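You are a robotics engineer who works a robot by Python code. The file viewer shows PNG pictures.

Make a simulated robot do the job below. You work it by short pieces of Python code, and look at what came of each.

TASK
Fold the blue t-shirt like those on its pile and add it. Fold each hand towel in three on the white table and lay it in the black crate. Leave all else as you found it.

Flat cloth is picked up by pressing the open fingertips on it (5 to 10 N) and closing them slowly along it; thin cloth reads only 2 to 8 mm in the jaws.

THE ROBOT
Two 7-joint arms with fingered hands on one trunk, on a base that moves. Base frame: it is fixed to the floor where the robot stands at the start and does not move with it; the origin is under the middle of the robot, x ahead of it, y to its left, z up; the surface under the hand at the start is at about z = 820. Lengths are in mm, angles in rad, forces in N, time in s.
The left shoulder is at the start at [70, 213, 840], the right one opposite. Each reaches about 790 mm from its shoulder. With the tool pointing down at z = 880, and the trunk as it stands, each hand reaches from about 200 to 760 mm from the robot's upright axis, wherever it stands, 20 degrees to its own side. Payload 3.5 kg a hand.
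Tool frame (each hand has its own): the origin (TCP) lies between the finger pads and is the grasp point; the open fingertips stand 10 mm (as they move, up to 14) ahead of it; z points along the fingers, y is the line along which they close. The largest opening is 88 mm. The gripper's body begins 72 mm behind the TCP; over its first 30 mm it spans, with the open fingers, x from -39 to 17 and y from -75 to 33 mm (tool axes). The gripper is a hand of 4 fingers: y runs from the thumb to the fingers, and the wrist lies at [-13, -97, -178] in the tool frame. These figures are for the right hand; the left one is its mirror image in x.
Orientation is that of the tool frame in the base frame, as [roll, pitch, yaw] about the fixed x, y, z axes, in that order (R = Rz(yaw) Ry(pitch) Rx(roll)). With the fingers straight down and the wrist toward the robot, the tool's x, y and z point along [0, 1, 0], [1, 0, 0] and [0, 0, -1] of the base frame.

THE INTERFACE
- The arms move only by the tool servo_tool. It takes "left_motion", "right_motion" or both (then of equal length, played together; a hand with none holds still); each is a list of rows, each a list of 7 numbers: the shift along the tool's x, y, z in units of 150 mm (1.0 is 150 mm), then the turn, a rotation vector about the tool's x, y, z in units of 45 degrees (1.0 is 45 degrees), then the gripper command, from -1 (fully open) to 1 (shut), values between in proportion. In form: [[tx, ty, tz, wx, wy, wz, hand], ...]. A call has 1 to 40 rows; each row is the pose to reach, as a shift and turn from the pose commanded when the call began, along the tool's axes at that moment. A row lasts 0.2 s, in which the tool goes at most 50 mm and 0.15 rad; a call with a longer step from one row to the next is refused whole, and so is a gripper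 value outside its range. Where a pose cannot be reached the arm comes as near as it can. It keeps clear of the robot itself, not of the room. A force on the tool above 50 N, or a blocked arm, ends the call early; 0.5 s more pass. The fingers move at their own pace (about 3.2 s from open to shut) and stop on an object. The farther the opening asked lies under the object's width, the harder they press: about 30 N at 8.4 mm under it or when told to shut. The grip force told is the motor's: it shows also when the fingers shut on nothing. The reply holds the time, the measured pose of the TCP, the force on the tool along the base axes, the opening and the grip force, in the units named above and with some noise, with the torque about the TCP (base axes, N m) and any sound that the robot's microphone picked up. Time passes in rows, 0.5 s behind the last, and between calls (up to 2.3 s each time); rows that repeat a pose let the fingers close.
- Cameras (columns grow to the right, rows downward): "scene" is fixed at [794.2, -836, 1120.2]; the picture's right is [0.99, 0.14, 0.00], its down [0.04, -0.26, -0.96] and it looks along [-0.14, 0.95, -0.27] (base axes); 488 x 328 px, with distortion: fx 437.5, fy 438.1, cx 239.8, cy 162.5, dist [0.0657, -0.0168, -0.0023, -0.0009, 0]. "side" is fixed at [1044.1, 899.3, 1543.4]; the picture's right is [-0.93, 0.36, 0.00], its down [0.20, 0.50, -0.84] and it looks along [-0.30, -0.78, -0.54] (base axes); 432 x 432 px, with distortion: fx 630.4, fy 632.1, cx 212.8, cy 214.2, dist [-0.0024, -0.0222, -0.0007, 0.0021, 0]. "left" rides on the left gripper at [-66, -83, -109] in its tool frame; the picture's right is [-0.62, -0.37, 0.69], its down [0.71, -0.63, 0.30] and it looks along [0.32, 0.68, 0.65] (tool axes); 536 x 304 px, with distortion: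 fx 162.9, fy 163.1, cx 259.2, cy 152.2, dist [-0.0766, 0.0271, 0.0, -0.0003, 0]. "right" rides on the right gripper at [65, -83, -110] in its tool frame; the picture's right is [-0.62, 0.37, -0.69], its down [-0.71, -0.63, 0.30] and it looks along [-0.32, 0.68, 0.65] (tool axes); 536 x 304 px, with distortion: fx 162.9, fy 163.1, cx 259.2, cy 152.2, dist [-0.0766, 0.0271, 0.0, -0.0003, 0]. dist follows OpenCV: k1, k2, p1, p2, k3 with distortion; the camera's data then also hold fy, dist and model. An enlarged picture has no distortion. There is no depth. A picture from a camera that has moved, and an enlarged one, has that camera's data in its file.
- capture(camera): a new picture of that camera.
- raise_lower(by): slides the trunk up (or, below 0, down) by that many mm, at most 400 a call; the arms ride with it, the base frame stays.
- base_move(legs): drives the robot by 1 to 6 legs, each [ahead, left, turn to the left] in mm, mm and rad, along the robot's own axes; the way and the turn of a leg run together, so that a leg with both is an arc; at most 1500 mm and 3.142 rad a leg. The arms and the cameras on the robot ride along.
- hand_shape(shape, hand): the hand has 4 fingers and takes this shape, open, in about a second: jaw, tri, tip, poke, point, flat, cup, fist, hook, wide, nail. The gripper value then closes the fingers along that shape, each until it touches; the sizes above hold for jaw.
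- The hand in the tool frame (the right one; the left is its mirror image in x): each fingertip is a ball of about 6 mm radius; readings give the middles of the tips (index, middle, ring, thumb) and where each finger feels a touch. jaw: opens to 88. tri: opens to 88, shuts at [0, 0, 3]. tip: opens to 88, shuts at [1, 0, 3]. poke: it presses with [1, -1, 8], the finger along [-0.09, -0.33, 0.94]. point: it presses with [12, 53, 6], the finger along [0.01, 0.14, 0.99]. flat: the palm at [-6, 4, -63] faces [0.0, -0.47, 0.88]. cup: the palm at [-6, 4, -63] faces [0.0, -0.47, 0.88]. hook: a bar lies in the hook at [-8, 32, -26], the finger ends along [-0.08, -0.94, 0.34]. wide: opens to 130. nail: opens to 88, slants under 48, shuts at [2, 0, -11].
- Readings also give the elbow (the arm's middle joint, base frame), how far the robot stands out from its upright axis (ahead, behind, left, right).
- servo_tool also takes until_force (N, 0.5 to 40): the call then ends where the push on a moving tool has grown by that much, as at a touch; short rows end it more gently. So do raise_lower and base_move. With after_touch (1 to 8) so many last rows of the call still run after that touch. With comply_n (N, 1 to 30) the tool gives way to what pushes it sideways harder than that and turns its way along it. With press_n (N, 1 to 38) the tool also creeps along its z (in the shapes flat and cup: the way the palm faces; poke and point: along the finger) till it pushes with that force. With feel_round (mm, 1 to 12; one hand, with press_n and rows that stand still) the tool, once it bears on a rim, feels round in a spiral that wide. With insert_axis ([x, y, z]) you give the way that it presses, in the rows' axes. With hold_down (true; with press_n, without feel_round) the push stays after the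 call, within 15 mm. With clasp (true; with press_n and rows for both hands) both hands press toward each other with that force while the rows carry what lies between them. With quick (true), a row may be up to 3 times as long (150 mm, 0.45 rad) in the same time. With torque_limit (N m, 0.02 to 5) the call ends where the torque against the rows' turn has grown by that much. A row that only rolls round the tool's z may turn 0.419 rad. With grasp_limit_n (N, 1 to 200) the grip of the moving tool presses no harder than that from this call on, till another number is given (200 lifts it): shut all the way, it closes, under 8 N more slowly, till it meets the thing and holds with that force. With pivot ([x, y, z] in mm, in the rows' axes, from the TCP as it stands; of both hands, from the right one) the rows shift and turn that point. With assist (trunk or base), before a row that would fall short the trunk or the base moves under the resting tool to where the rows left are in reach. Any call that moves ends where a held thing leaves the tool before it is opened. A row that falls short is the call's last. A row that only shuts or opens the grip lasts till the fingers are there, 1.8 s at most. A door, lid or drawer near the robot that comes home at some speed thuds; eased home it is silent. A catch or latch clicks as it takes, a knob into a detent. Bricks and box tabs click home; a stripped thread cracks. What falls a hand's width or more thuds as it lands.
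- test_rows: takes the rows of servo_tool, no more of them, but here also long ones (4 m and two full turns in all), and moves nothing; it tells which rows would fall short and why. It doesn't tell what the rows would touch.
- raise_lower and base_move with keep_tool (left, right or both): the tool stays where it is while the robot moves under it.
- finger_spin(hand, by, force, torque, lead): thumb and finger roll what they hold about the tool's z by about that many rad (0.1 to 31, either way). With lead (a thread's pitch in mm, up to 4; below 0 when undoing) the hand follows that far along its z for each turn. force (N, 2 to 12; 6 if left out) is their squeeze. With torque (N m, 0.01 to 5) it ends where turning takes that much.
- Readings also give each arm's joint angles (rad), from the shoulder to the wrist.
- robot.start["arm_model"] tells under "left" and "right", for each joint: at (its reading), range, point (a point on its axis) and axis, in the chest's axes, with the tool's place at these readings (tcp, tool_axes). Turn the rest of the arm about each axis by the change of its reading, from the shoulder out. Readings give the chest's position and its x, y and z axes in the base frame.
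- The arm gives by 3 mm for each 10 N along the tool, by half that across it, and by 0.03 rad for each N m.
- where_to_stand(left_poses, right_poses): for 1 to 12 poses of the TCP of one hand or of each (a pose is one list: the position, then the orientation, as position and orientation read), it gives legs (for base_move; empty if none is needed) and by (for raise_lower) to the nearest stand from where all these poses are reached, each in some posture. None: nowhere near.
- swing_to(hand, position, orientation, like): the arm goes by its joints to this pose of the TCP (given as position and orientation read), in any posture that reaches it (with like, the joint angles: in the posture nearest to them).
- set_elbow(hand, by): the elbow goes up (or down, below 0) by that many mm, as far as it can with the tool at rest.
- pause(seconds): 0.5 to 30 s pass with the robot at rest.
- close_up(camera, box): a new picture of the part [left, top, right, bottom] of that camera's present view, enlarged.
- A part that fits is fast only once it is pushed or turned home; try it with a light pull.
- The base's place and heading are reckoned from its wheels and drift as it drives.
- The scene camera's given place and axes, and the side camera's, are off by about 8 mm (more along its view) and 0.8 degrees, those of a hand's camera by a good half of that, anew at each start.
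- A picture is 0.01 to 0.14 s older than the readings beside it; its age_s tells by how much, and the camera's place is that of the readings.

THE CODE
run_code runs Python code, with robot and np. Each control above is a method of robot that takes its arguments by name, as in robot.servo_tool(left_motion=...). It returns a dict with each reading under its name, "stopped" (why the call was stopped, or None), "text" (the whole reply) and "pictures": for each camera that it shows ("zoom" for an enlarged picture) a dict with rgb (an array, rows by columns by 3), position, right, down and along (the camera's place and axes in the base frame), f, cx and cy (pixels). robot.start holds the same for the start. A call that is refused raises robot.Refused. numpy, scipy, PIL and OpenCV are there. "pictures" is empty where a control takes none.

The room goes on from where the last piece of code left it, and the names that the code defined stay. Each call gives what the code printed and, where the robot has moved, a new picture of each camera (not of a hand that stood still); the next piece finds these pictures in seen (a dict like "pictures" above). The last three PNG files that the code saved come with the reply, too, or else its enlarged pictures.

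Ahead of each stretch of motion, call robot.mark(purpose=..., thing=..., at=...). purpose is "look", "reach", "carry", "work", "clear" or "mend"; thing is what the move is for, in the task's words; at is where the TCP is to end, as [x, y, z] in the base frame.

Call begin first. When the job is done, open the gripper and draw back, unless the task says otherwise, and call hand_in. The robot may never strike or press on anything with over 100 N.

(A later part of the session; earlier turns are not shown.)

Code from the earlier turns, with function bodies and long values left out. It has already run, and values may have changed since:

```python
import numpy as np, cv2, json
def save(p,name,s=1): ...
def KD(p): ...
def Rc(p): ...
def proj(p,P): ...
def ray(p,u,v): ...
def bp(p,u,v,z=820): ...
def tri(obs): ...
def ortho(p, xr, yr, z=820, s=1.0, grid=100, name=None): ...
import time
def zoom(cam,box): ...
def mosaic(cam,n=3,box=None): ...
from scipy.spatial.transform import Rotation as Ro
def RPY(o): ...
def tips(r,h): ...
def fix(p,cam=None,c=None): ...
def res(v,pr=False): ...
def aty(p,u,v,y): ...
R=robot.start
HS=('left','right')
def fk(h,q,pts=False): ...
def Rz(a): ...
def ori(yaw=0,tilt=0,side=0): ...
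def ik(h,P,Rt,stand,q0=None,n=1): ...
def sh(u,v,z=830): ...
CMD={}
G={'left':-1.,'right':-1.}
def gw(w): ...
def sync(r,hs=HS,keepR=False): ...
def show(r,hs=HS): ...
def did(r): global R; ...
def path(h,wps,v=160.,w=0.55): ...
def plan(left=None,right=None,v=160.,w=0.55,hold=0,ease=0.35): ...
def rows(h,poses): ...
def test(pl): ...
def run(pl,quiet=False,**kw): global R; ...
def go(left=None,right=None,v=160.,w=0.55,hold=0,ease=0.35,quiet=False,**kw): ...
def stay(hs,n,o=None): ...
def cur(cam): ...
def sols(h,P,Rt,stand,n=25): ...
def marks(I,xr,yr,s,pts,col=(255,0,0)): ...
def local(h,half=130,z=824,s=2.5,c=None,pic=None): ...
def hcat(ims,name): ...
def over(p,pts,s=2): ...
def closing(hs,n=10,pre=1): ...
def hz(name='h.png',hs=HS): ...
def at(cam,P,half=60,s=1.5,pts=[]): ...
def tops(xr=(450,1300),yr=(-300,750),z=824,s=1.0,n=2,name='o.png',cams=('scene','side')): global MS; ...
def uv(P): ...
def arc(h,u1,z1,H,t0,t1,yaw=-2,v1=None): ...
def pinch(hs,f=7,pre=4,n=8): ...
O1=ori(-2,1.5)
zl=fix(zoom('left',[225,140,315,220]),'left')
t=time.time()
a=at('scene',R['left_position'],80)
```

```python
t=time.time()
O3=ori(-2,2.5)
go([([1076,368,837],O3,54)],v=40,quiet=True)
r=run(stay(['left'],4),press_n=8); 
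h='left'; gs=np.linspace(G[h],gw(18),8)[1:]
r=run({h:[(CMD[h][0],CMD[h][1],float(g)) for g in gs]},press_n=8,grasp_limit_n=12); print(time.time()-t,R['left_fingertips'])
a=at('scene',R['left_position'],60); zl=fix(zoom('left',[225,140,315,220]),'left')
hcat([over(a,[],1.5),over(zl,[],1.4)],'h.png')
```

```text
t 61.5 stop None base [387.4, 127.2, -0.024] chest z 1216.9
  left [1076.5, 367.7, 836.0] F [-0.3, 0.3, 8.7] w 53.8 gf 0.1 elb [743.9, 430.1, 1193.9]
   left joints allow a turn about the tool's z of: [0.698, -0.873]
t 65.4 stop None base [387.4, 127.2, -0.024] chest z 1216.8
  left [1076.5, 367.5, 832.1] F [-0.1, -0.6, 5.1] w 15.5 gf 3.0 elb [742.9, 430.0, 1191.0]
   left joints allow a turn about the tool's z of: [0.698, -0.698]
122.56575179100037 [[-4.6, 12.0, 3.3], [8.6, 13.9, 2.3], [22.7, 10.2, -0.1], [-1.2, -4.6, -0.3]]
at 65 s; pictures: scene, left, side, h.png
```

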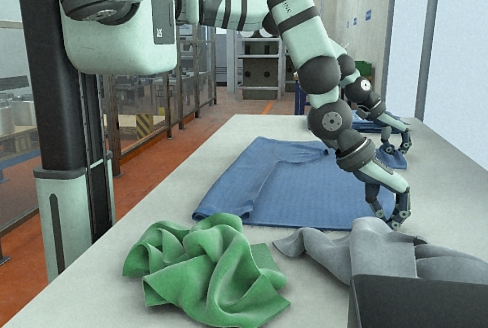

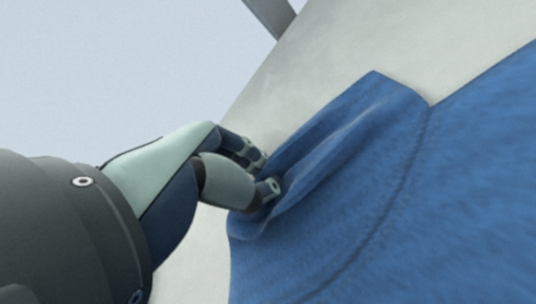

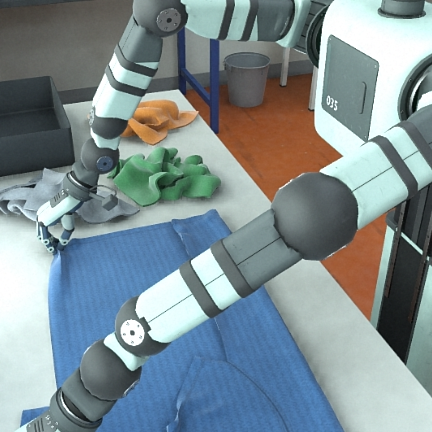

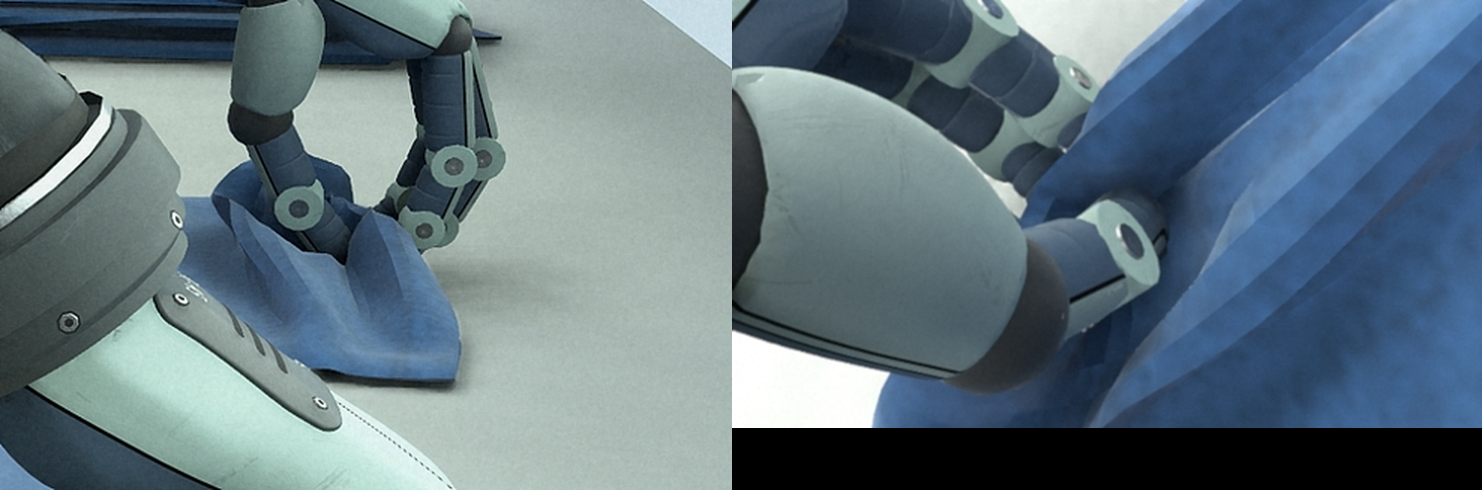

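```python
t=time.time()
r=run(closing(['left'],4,pre=0),press_n=6,grasp_limit_n=12); print(time.time()-t,R['left_fingertips'])
a=at('scene',R['left_position'],60); zl=fix(zoom('left',[225,140,315,220]),'left')
hcat([over(a,[],1.5),over(zl,[],1.4)],'h.png'); tops(z=828)
```

```text
t 66.7 stop None base [387.4, 127.2, -0.024] chest z 1216.9
  left [1076.6, 367.7, 832.5] F [-1.2, 0.0, 5.9] w 9.4 gf 11.8 elb [742.9, 430.0, 1191.0]
   left joints allow a turn about the tool's z of: [0.698, -0.698]
25.197081089019775 [[-4.6, 9.2, 3.6], [8.8, 9.7, 3.3], [22.9, 5.8, 0.6], [-0.6, -4.5, -0.5]]
at 67 s; pictures: scene, left, side, h.png, o_scene.png, o_side.png
```

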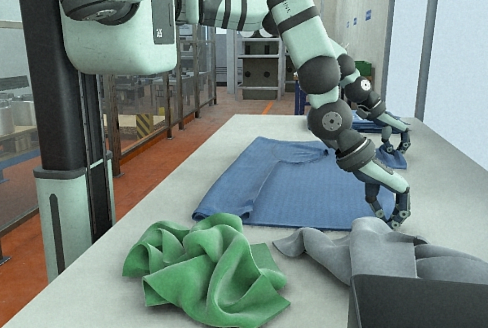

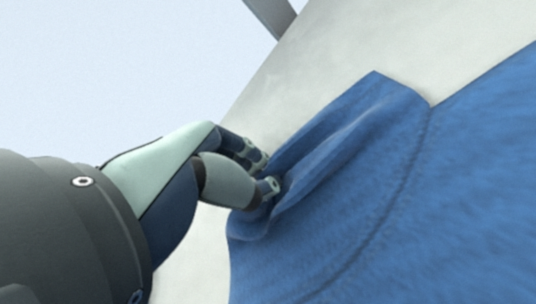

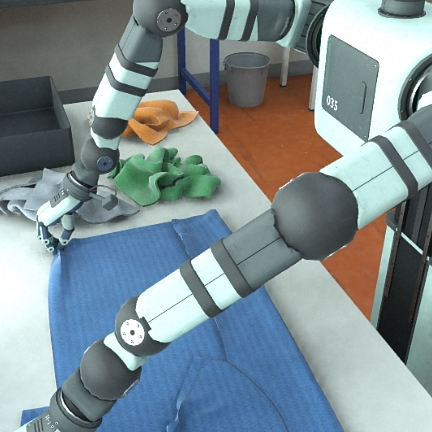

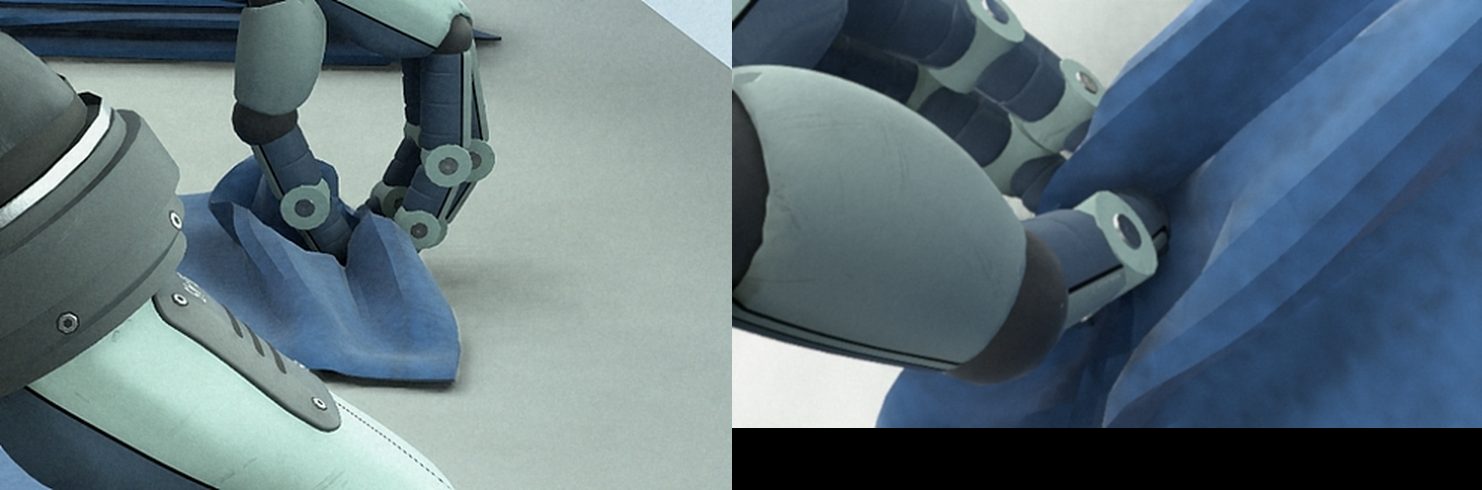

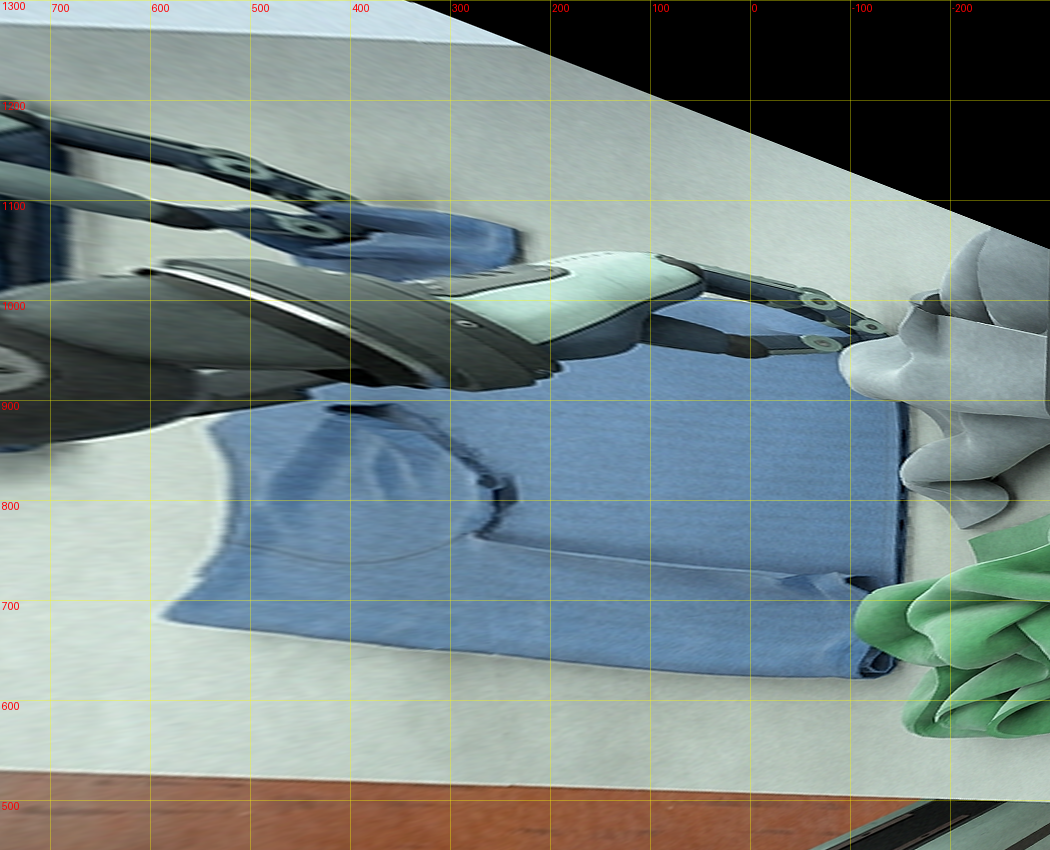

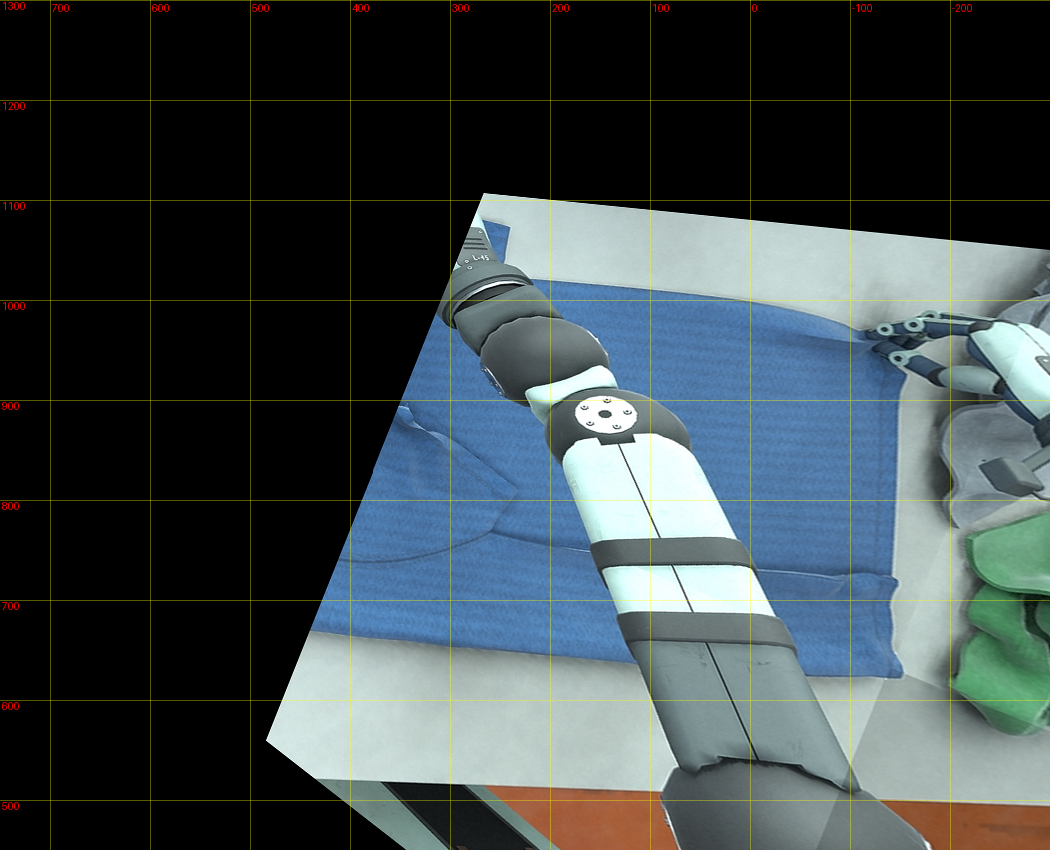

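```python
SU=np.array([.997,-.079]); SV=np.array([.079,.997]); SO=np.array([748.,-149.])
print(uv(CMD['left'][0]),uv(CMD['right'][0]))
Lw=arc('left',-40,860,135,2,35,yaw=-4); Rw=arc('right',45,856,55,0,35,yaw=-4)
pl=plan(Lw,Rw,v=130); r=test(pl)
if 'every row' in r['text']:
    robot.mark(purpose='work',thing='blue t-shirt',at=Lw[-1][0].round().tolist())
    t=time.time(); run(pl); print(time.time()-t)
    tops(z=830); save(MS['side'],'m.png')
```

```text
[286.795 541.109] [208.454  44.609]
18 rows: every row is in reach
left fingertips at the last pose, as now bent (base frame): [[758.0, 387.0, 856.0], [759.0, 401.0, 856.0], [756.0, 415.0, 855.0], [746.0, 392.0, 850.0]]
right fingertips at the last pose, as now bent (base frame): [[808.0, -104.0, 860.0], [802.0, -119.0, 858.0], [798.0, -132.0, 858.0], [797.0, -108.0, 856.0]]
OFF left 8.2
t 70.8 stop None base [387.4, 127.2, -0.024] chest z 1216.6
  left [749.0, 392.4, 852.1] F [-0.1, -0.3, 0.1] w 6.1 gf 12.3 elb [517.9, 600.1, 1091.1]
  right [796.8, -108.1, 856.2] F [0.1, 0.9, -0.8] w 3.0 gf 30.0 elb [750.0, -93.0, 1206.0]
   left joints allow a turn about the tool's z of: [1.396, -1.222] | right joints allow a turn about the tool's z of: [1.222, -1.047]
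93.80585289001465
at 71 s; pictures: scene, right, left, side, o_scene.png, o_side.png, m.png
```

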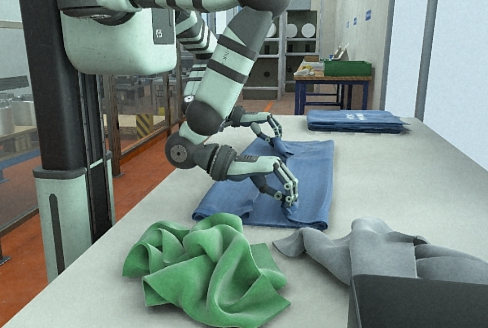

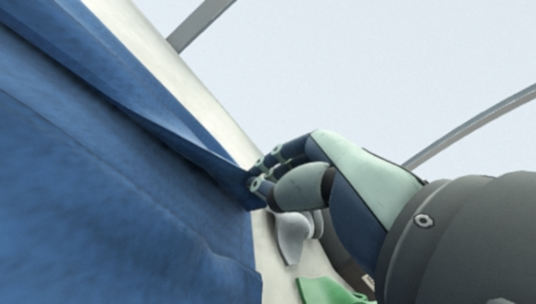

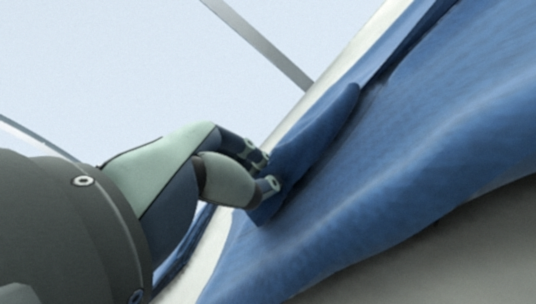

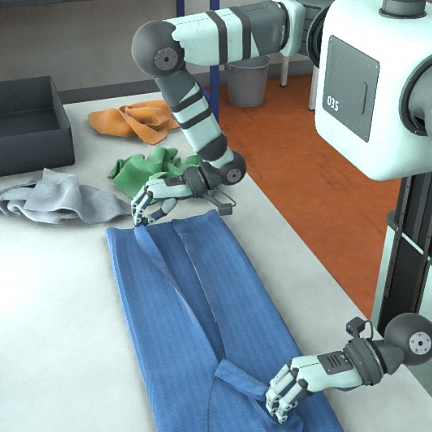

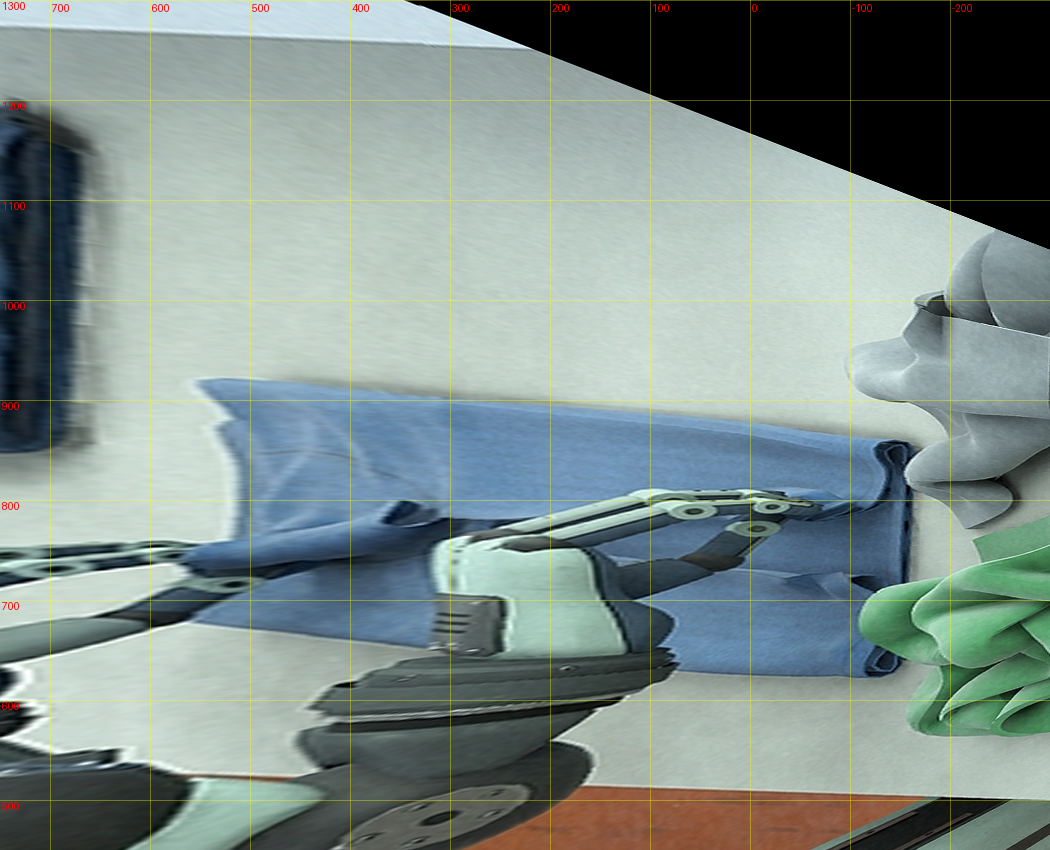

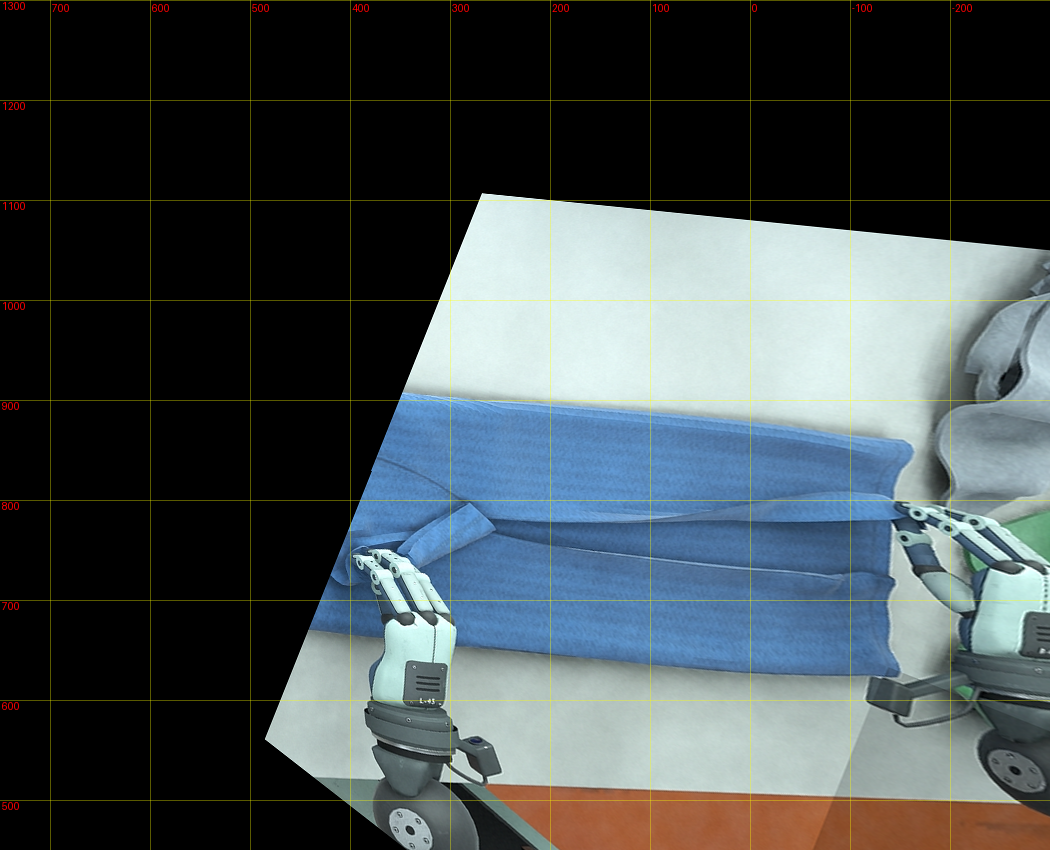

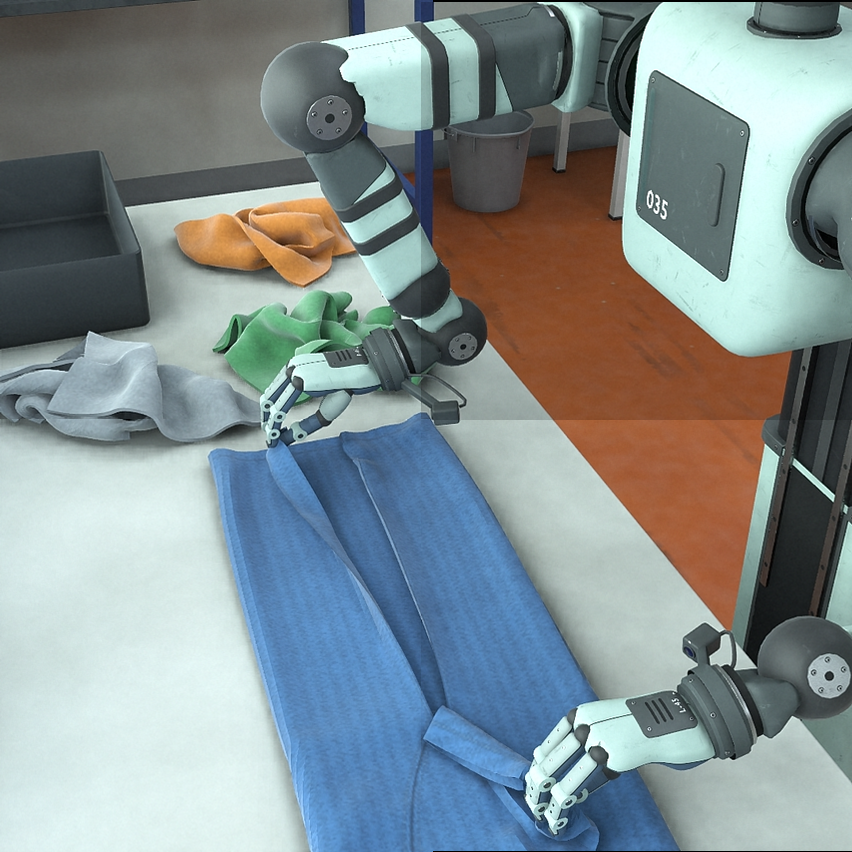

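```python
robot.mark(purpose='clear',thing='blue t-shirt',at=[735,392,905])
t=time.time()
run(stay(HS,4,32),quiet=True)
pl=plan([([735,393,872],ori(-4,33),32),([735,392,910],ori(-4,25),32)],[([775,-107,872],ori(-4,33),32),([778,-107,905],ori(-4,20),32)],v=90); test(pl); run(pl); print(time.time()-t)
a=at('side',[780,-110,835],90); b=at('side',[760,340,835],120); c=at('scene',[760,-100,835],120); d=at('scene',[790,350,835],160)
hcat([over(a,[],1.6),over(b,[],1.6)],'h.png'); hcat([over(c,[],1.5),over(d,[],1.5)],'h2.png')
```

```text
4 rows: left hand would fall short: row 4 (row 4: joint 4 at its end (1 is at the shoulder); short by 6.0 mm and 0.017 rad; the last pose is in reach with the trunk moved by 50.0 mm; with assist the robot looks for a place from which the rows are in reach)
left fingertips at the last pose, as now bent (base frame): [[755.0, 386.0, 917.0], [756.0, 401.0, 917.0], [756.0, 414.0, 919.0], [714.0, 393.0, 898.0]]
right fingertips at the last pose, as now bent (base frame): [[800.0, -104.0, 910.0], [799.0, -118.0, 910.0], [798.0, -132.0, 913.0], [758.0, -106.0, 894.0]]
t 74.4 stop None base [387.4, 127.2, -0.024] chest z 1217.1
  left [735.0, 393.1, 904.2] F [0.6, -0.4, -0.1] w 32.9 gf 0.1 elb [493.2, 623.0, 1145.1]
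  right [778.2, -107.3, 904.9] F [0.1, 0.8, -0.5] w 31.6 gf 0.0 elb [735.0, -60.0, 1308.0]
   left hand out of reach, approached as far as the arm can: row 4 (row 4: joint 4 at its end (1 is at the shoulder); short by 6.0 mm and 0.017 rad) | left joints allow a turn about the tool's z of: [1.745, 0.0] | right joints allow a turn about the tool's z of: [0.0, 0.0]
56.73111128807068
at 74 s; pictures: scene, right, left, side, h.png, h2.png
```

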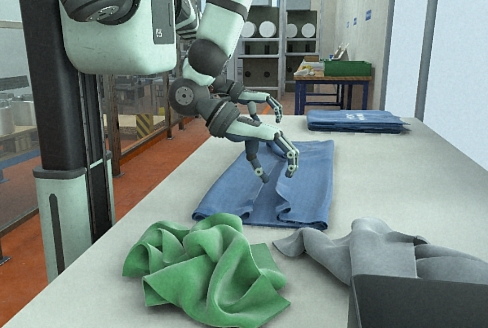

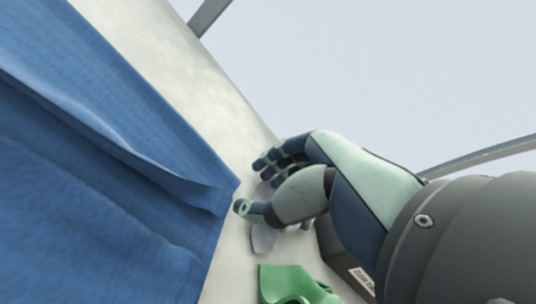

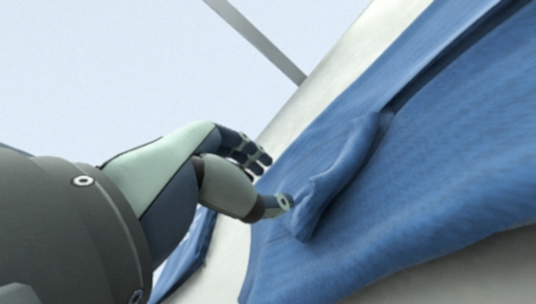

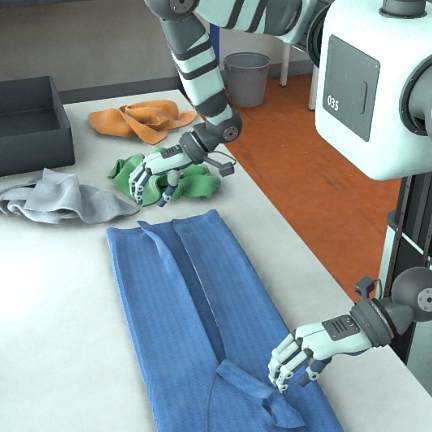

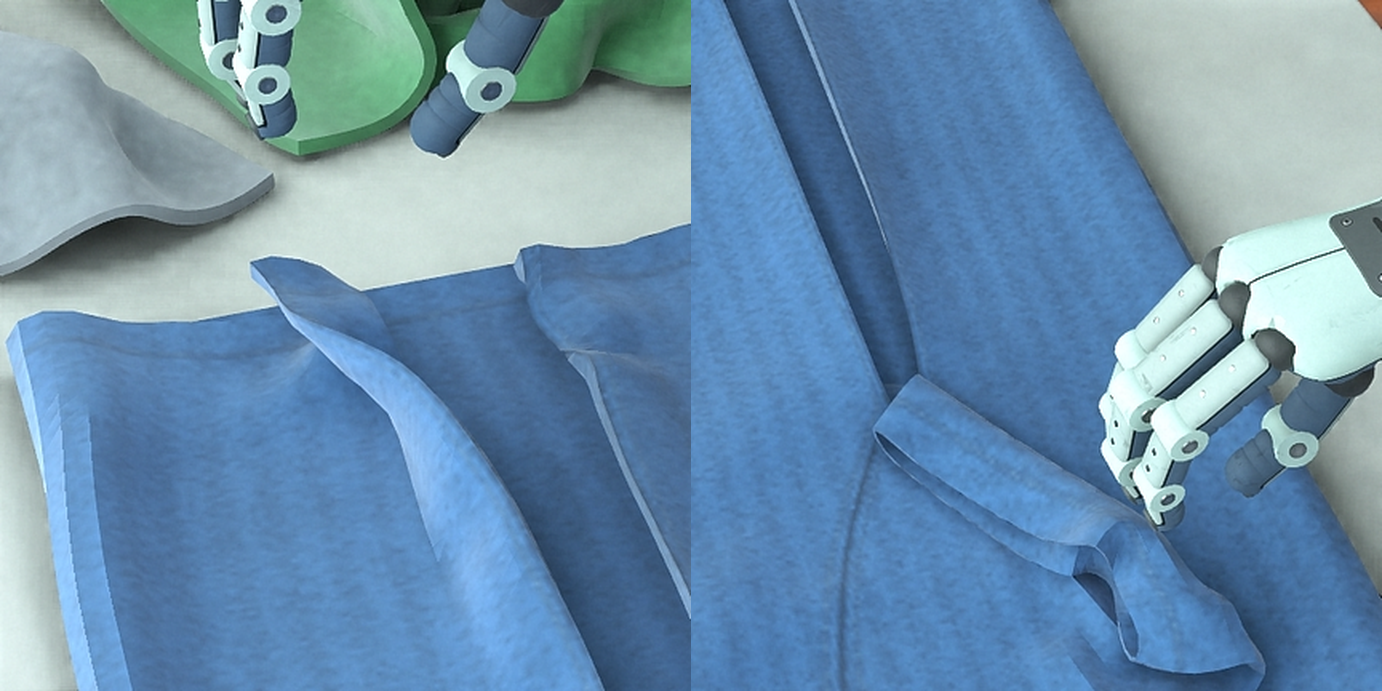

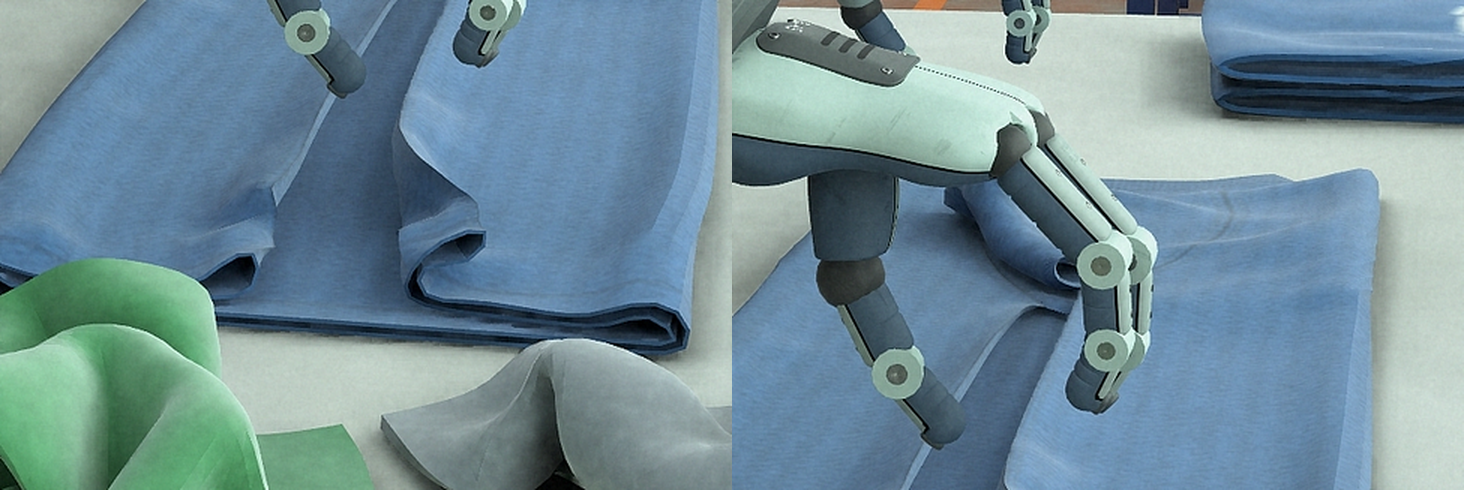

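```python
for x,y in ((200,20),(240,20),(280,20)):
    st=(x,y,-.03,1217)
    print(x,y,[round(ik('left',P,o,st,n=4)[0]) for P,o in (([825,-125,832],ori(-94)),([838,20,1020],ori(-94,15)),([850,165,865],ori(-94,35)),([800,385,850],ori(-4)),([690,385,850],ori(-4)))],
     [round(ik('right',P,o,st,n=4)[0]) for P,o in (([650,-112,832],ori(86)),([663,33,1020],ori(86,-15)),([675,178,865],ori(86,-35)),([820,-115,846],ori(-4)))])
```

```text
200 20 [51, 0, 52, 0, 0] [0, 0, 54, 0]
240 20 [25, 0, 26, 0, 0] [0, 0, 42, 0]
280 20 [0, 0, 2, 0, 0] [0, 0, 34, 0]
at 74 s; pictures: none, as the robot has not moved
```

```python
def Rx(d): return Ro.from_euler('x',np.radians(d)).as_matrix()
for x in (280,330):
  for yl,yr_ in ((-94,86),(-70,62),(-50,42)):
    st=(x,0,-.03,1217)
    print(x,yl,'start',[(round(ik('left',[825,y,832],ori(yl),st,n=4)[0]),round(ik('right',[650,y,832],ori(yr_),st,n=4)[0])) for y in (-120,-170,-220)],
      'end',[(round(ik('left',[875,y,865],Rx(-28)@ori(yl),st,n=4)[0]),round(ik('right',[700,y,865],Rx(-28)@ori(yr_),st,n=4)[0])) for y in (40,90,140)])
```

```text
280 -94 start [(0, 0), (10, 0), (35, 0)] end [(0, 0), (1, 0), (5, 9)]
280 -70 start [(0, 0), (0, 0), (16, 0)] end [(0, 0), (0, 0), (0, 2)]
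280 -50 start [(0, 0), (0, 0), (6, 0)] end [(0, 0), (0, 0), (0, 0)]
330 -94 start [(0, 0), (0, 0), (12, 0)] end [(0, 0), (0, 0), (0, 0)]
330 -70 start [(0, 0), (0, 0), (0, 0)] end [(0, 0), (0, 0), (0, 0)]
330 -50 start [(0, 0), (0, 0), (0, 0)] end [(0, 0), (0, 0), (0, 0)]
at 74 s; pictures: none, as the robot has not moved
```

```python
def drive(x,y,th=None,**kw):
    bx,by,bt=R['robot x, y, heading']; th=bt if th is None else th
    d=Rz(bt).T@np.array([x-bx,y-by,0]); a=th-bt
    if abs(a)>1e-3:   # the leg is an arc
        A=np.array([[np.sin(a),-(1-np.cos(a))],[1-np.cos(a),np.sin(a)]])/a; d=np.linalg.solve(A,d[:2])
    return did(robot.base_move(legs=[[float(d[0]),float(d[1]),float(a)]],**kw))
robot.mark(purpose='mend',thing='blue t-shirt',at=[690,385,850])
t=time.time(); drive(322,72,keep_tool='both'); print(time.time()-t)
OL=ori(10,3); OR=ori(-4,3)
Lw=[([780,385,900],OL,2),([808,378,872],OL,2),([800,378,851],OL,2),([745,376,849],OL,2),([698,375,851],OL,2),([690,365,900],OL,2)]
Rw=[([805,-112,895],OR,2),([826,-116,868],OR,2),([818,-116,845],OR,2),([785,-114,842],OR,2),([752,-112,842],OR,2),([738,-110,885],OR,2)]
pl=plan(Lw,Rw,v=85); r=test(pl)
```

```text
t 77.4 stop None base [323.0, 71.7, -0.023] chest z 1217.4
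  left [734.6, 395.1, 903.8] F [0.2, -0.2, 0.2] w 32.9 gf 0.1 elb [415.0, 578.8, 1194.8]
  right [777.9, -104.9, 905.1] F [0.0, 0.5, -0.5] w 31.6 gf 0.1 elb [593.0, -355.0, 1196.0]
7.306599378585815
18 rows: every row is in reach
left fingertips at the last pose, as now bent (base frame): [[712.0, 363.0, 898.0], [710.0, 378.0, 898.0], [707.0, 391.0, 900.0], [667.0, 361.0, 897.0]]
right fingertips at the last pose, as now bent (base frame): [[761.0, -107.0, 883.0], [760.0, -121.0, 883.0], [760.0, -135.0, 886.0], [716.0, -109.0, 880.0]]
at 77 s; pictures: scene, side
```

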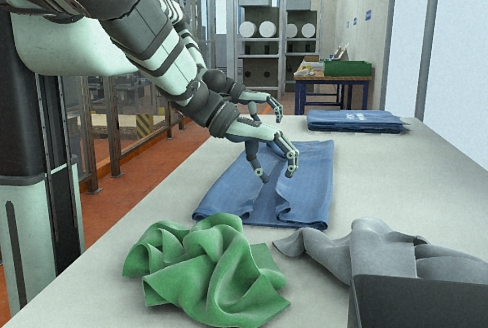

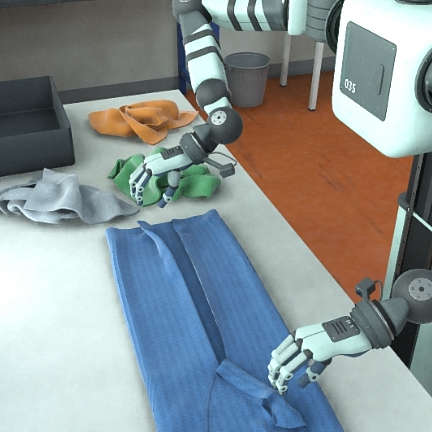

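```python
for u,v,z in ((875,430,845),(920,375,840),(1075,575,842),(1130,655,845),(1262,680,845),(1150,520,850)): print(bp(b,(u-691)/1.6,v/1.6,z).round())
print(tri([(a,252/1.6,263/1.6),(c,485/1.5,238/1.5)]))
hcat([local('left',z=840,half=150,s=2.2),local('right',z=835,half=150,s=2.2)],'h.png')
```

```text
[798. 289. 845.]
[772. 267. 840.]
[760. 368. 842.]
[758. 406. 845.]
[725. 429. 845.]
[730. 363. 850.]
(array([ 798.031, -131.481,  851.84 ]), [0.28467130882567454, 0.28467130882565045])
at 77 s; pictures: h.png
```

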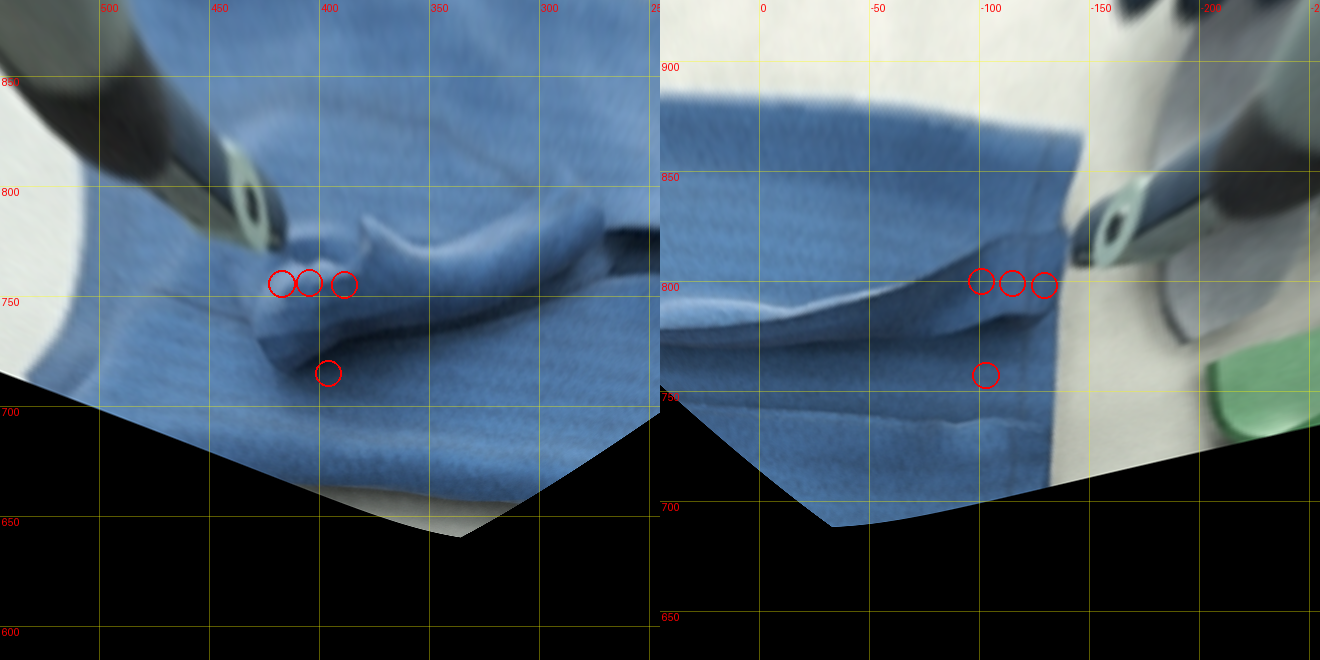

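```python
Lw=[([770,392,900],OL,2),([796,392,872],OL,2),([788,391,851],OL,2),([740,386,849],OL,2),([694,382,851],OL,2),([688,365,905],OL,2)]
Rw=[([808,-108,895],OR,2),([830,-110,868],OR,2),([822,-110,845],OR,2),([790,-109,842],OR,2),([756,-107,842],OR,2),([742,-105,890],OR,2)]
t=time.time(); go(Lw,Rw,v=85); print(time.time()-t)
tops(z=830); save(MS['side'],'m.png')
```

```text
t 82.6 stop None base [323.0, 71.8, -0.023] chest z 1217.9
  left [688.1, 364.4, 905.3] F [-0.2, -0.2, 0.2] w 2.2 gf 0.2 elb [455.1, 574.2, 1193.2]
  right [741.7, -105.2, 889.9] F [0.2, 0.1, -0.1] w 2.6 gf 0.1 elb [646.0, -272.9, 1283.9]
   left joints allow a turn about the tool's z of: [0.0, 0.0] | right joints allow a turn about the tool's z of: [0.0, 0.0]
44.39463543891907
at 83 s; pictures: scene, right, left, side, o_scene.png, o_side.png, m.png
```

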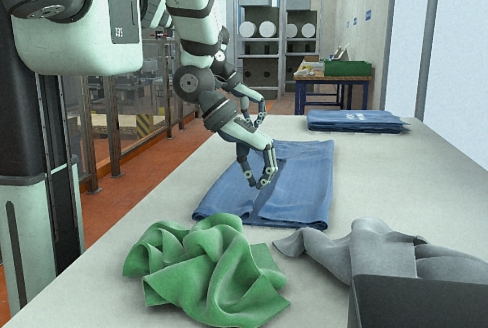

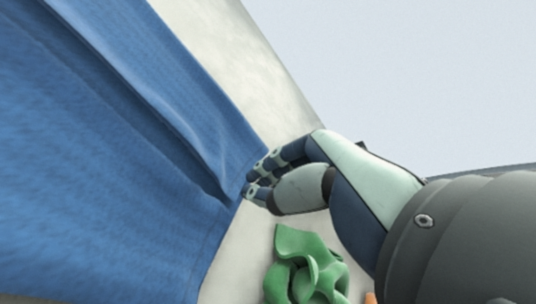

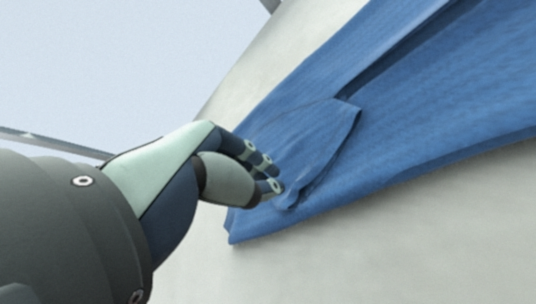

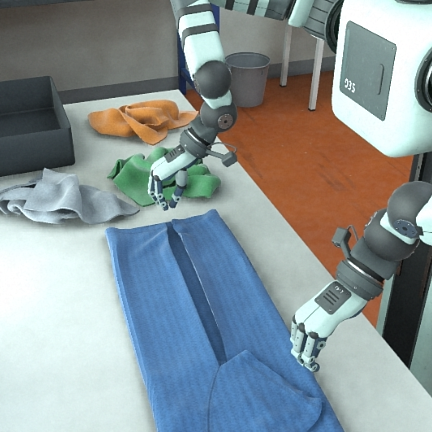

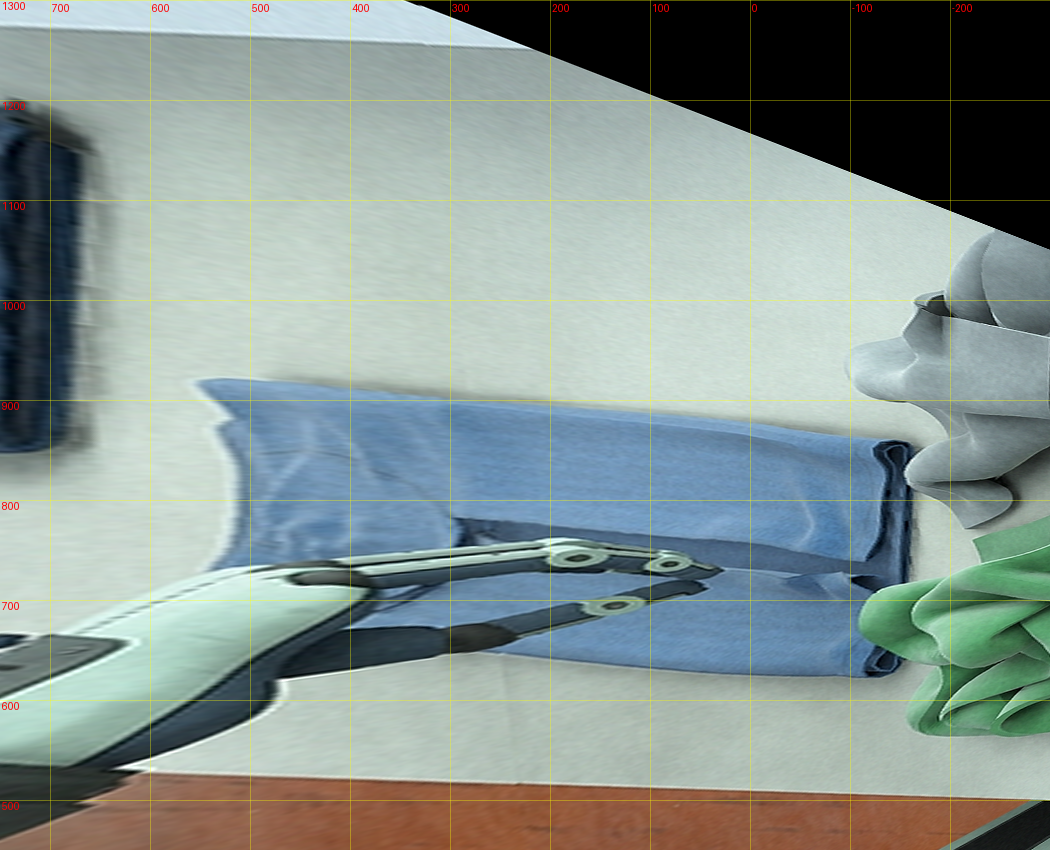

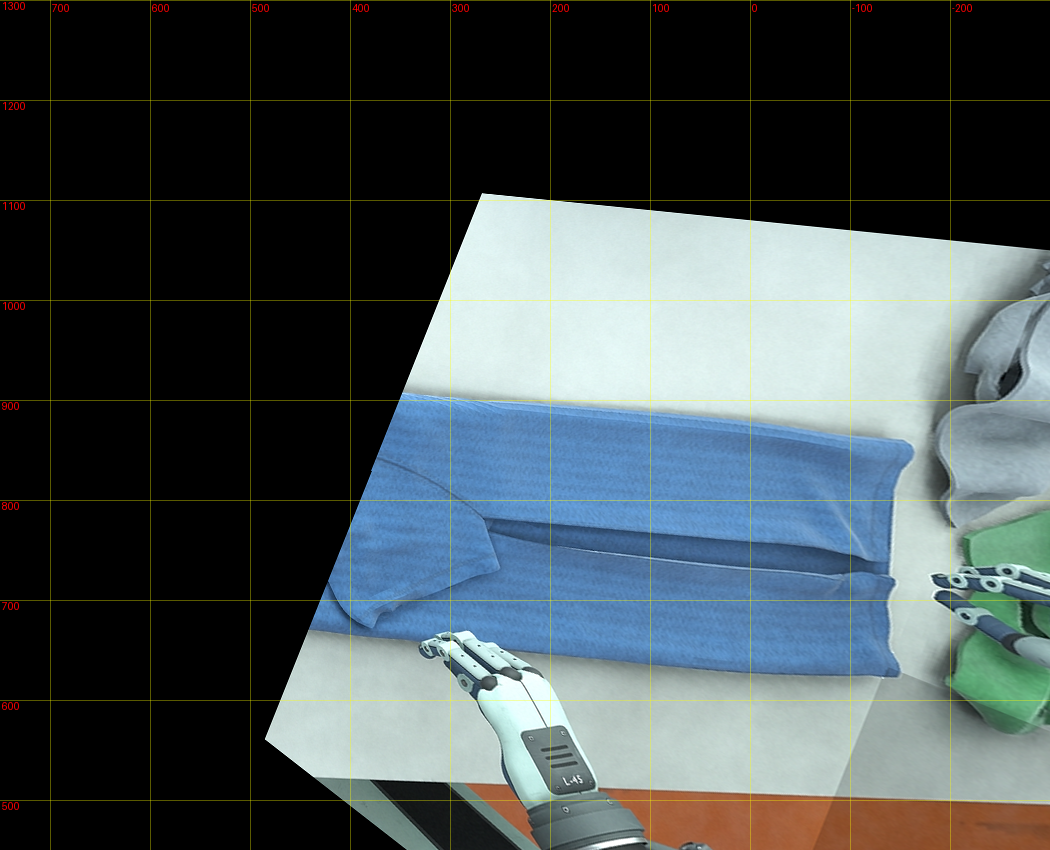

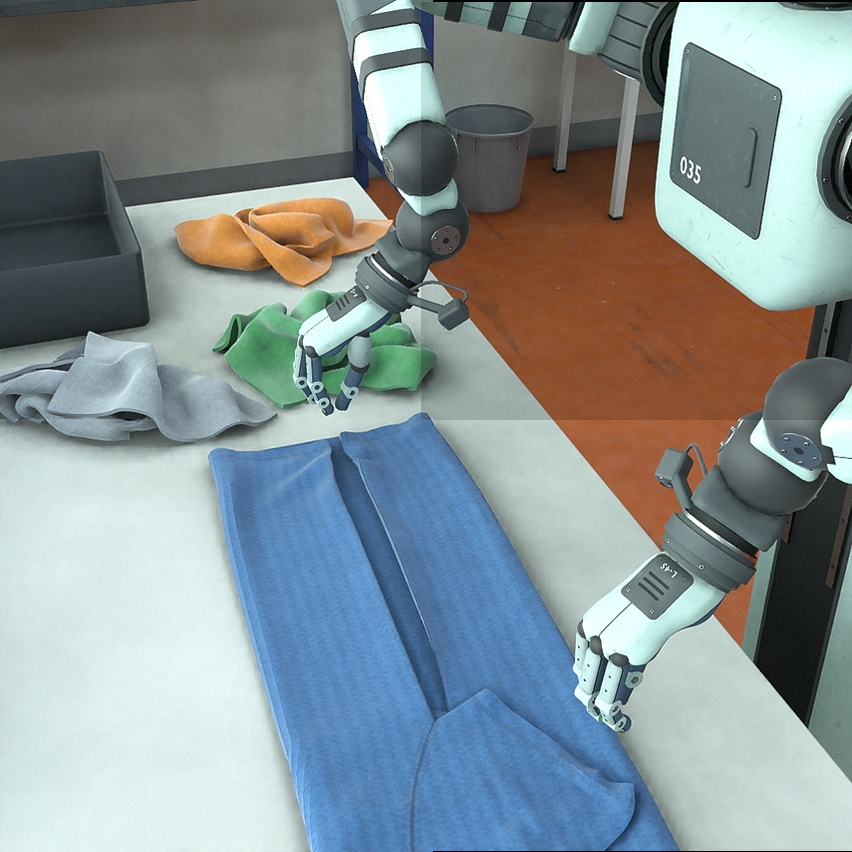

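```python
OLh=ori(-74,1); ORh=ori(66,1)
Lw=[([790,170,930],ori(-35,3),50),([826,-104,875],OLh,50)]
Rw=[([680,-100,905],ori(35,2),50),([662,-92,875],ORh,50)]
pl=plan(Lw,Rw,v=190); r=test(pl)
if 'every row' in r['text']:
    robot.mark(purpose='reach',thing='blue t-shirt',at=[826,-104,875])
    t=time.time(); run(pl); print(time.time()-t)
    hcat([local('left',z=830),local('right',z=830)],'h.png')
```

```text
16 rows: every row is in reach
left fingertips at the last pose, as now bent (base frame): [[823.0, -112.0, 871.0], [837.0, -109.0, 872.0], [851.0, -106.0, 874.0], [824.0, -98.0, 872.0]]
right fingertips at the last pose, as now bent (base frame): [[661.0, -84.0, 871.0], [673.0, -90.0, 872.0], [687.0, -94.0, 875.0], [659.0, -99.0, 872.0]]
t 86.4 stop None base [323.0, 71.8, -0.023] chest z 1216.3
  left [826.3, -105.1, 875.7] F [0.0, 0.0, 0.2] w 49.9 gf 0.0 elb [676.0, 226.2, 1135.9]
  right [661.8, -92.6, 874.4] F [-0.1, 0.2, 0.5] w 48.4 gf 0.1 elb [543.9, -391.9, 1245.9]
   left joints allow a turn about the tool's z of: [0.349, -1.222] | right joints allow a turn about the tool's z of: [0.873, -2.094]
8.339384317398071
at 86 s; pictures: scene, right, left, side, h.png
```

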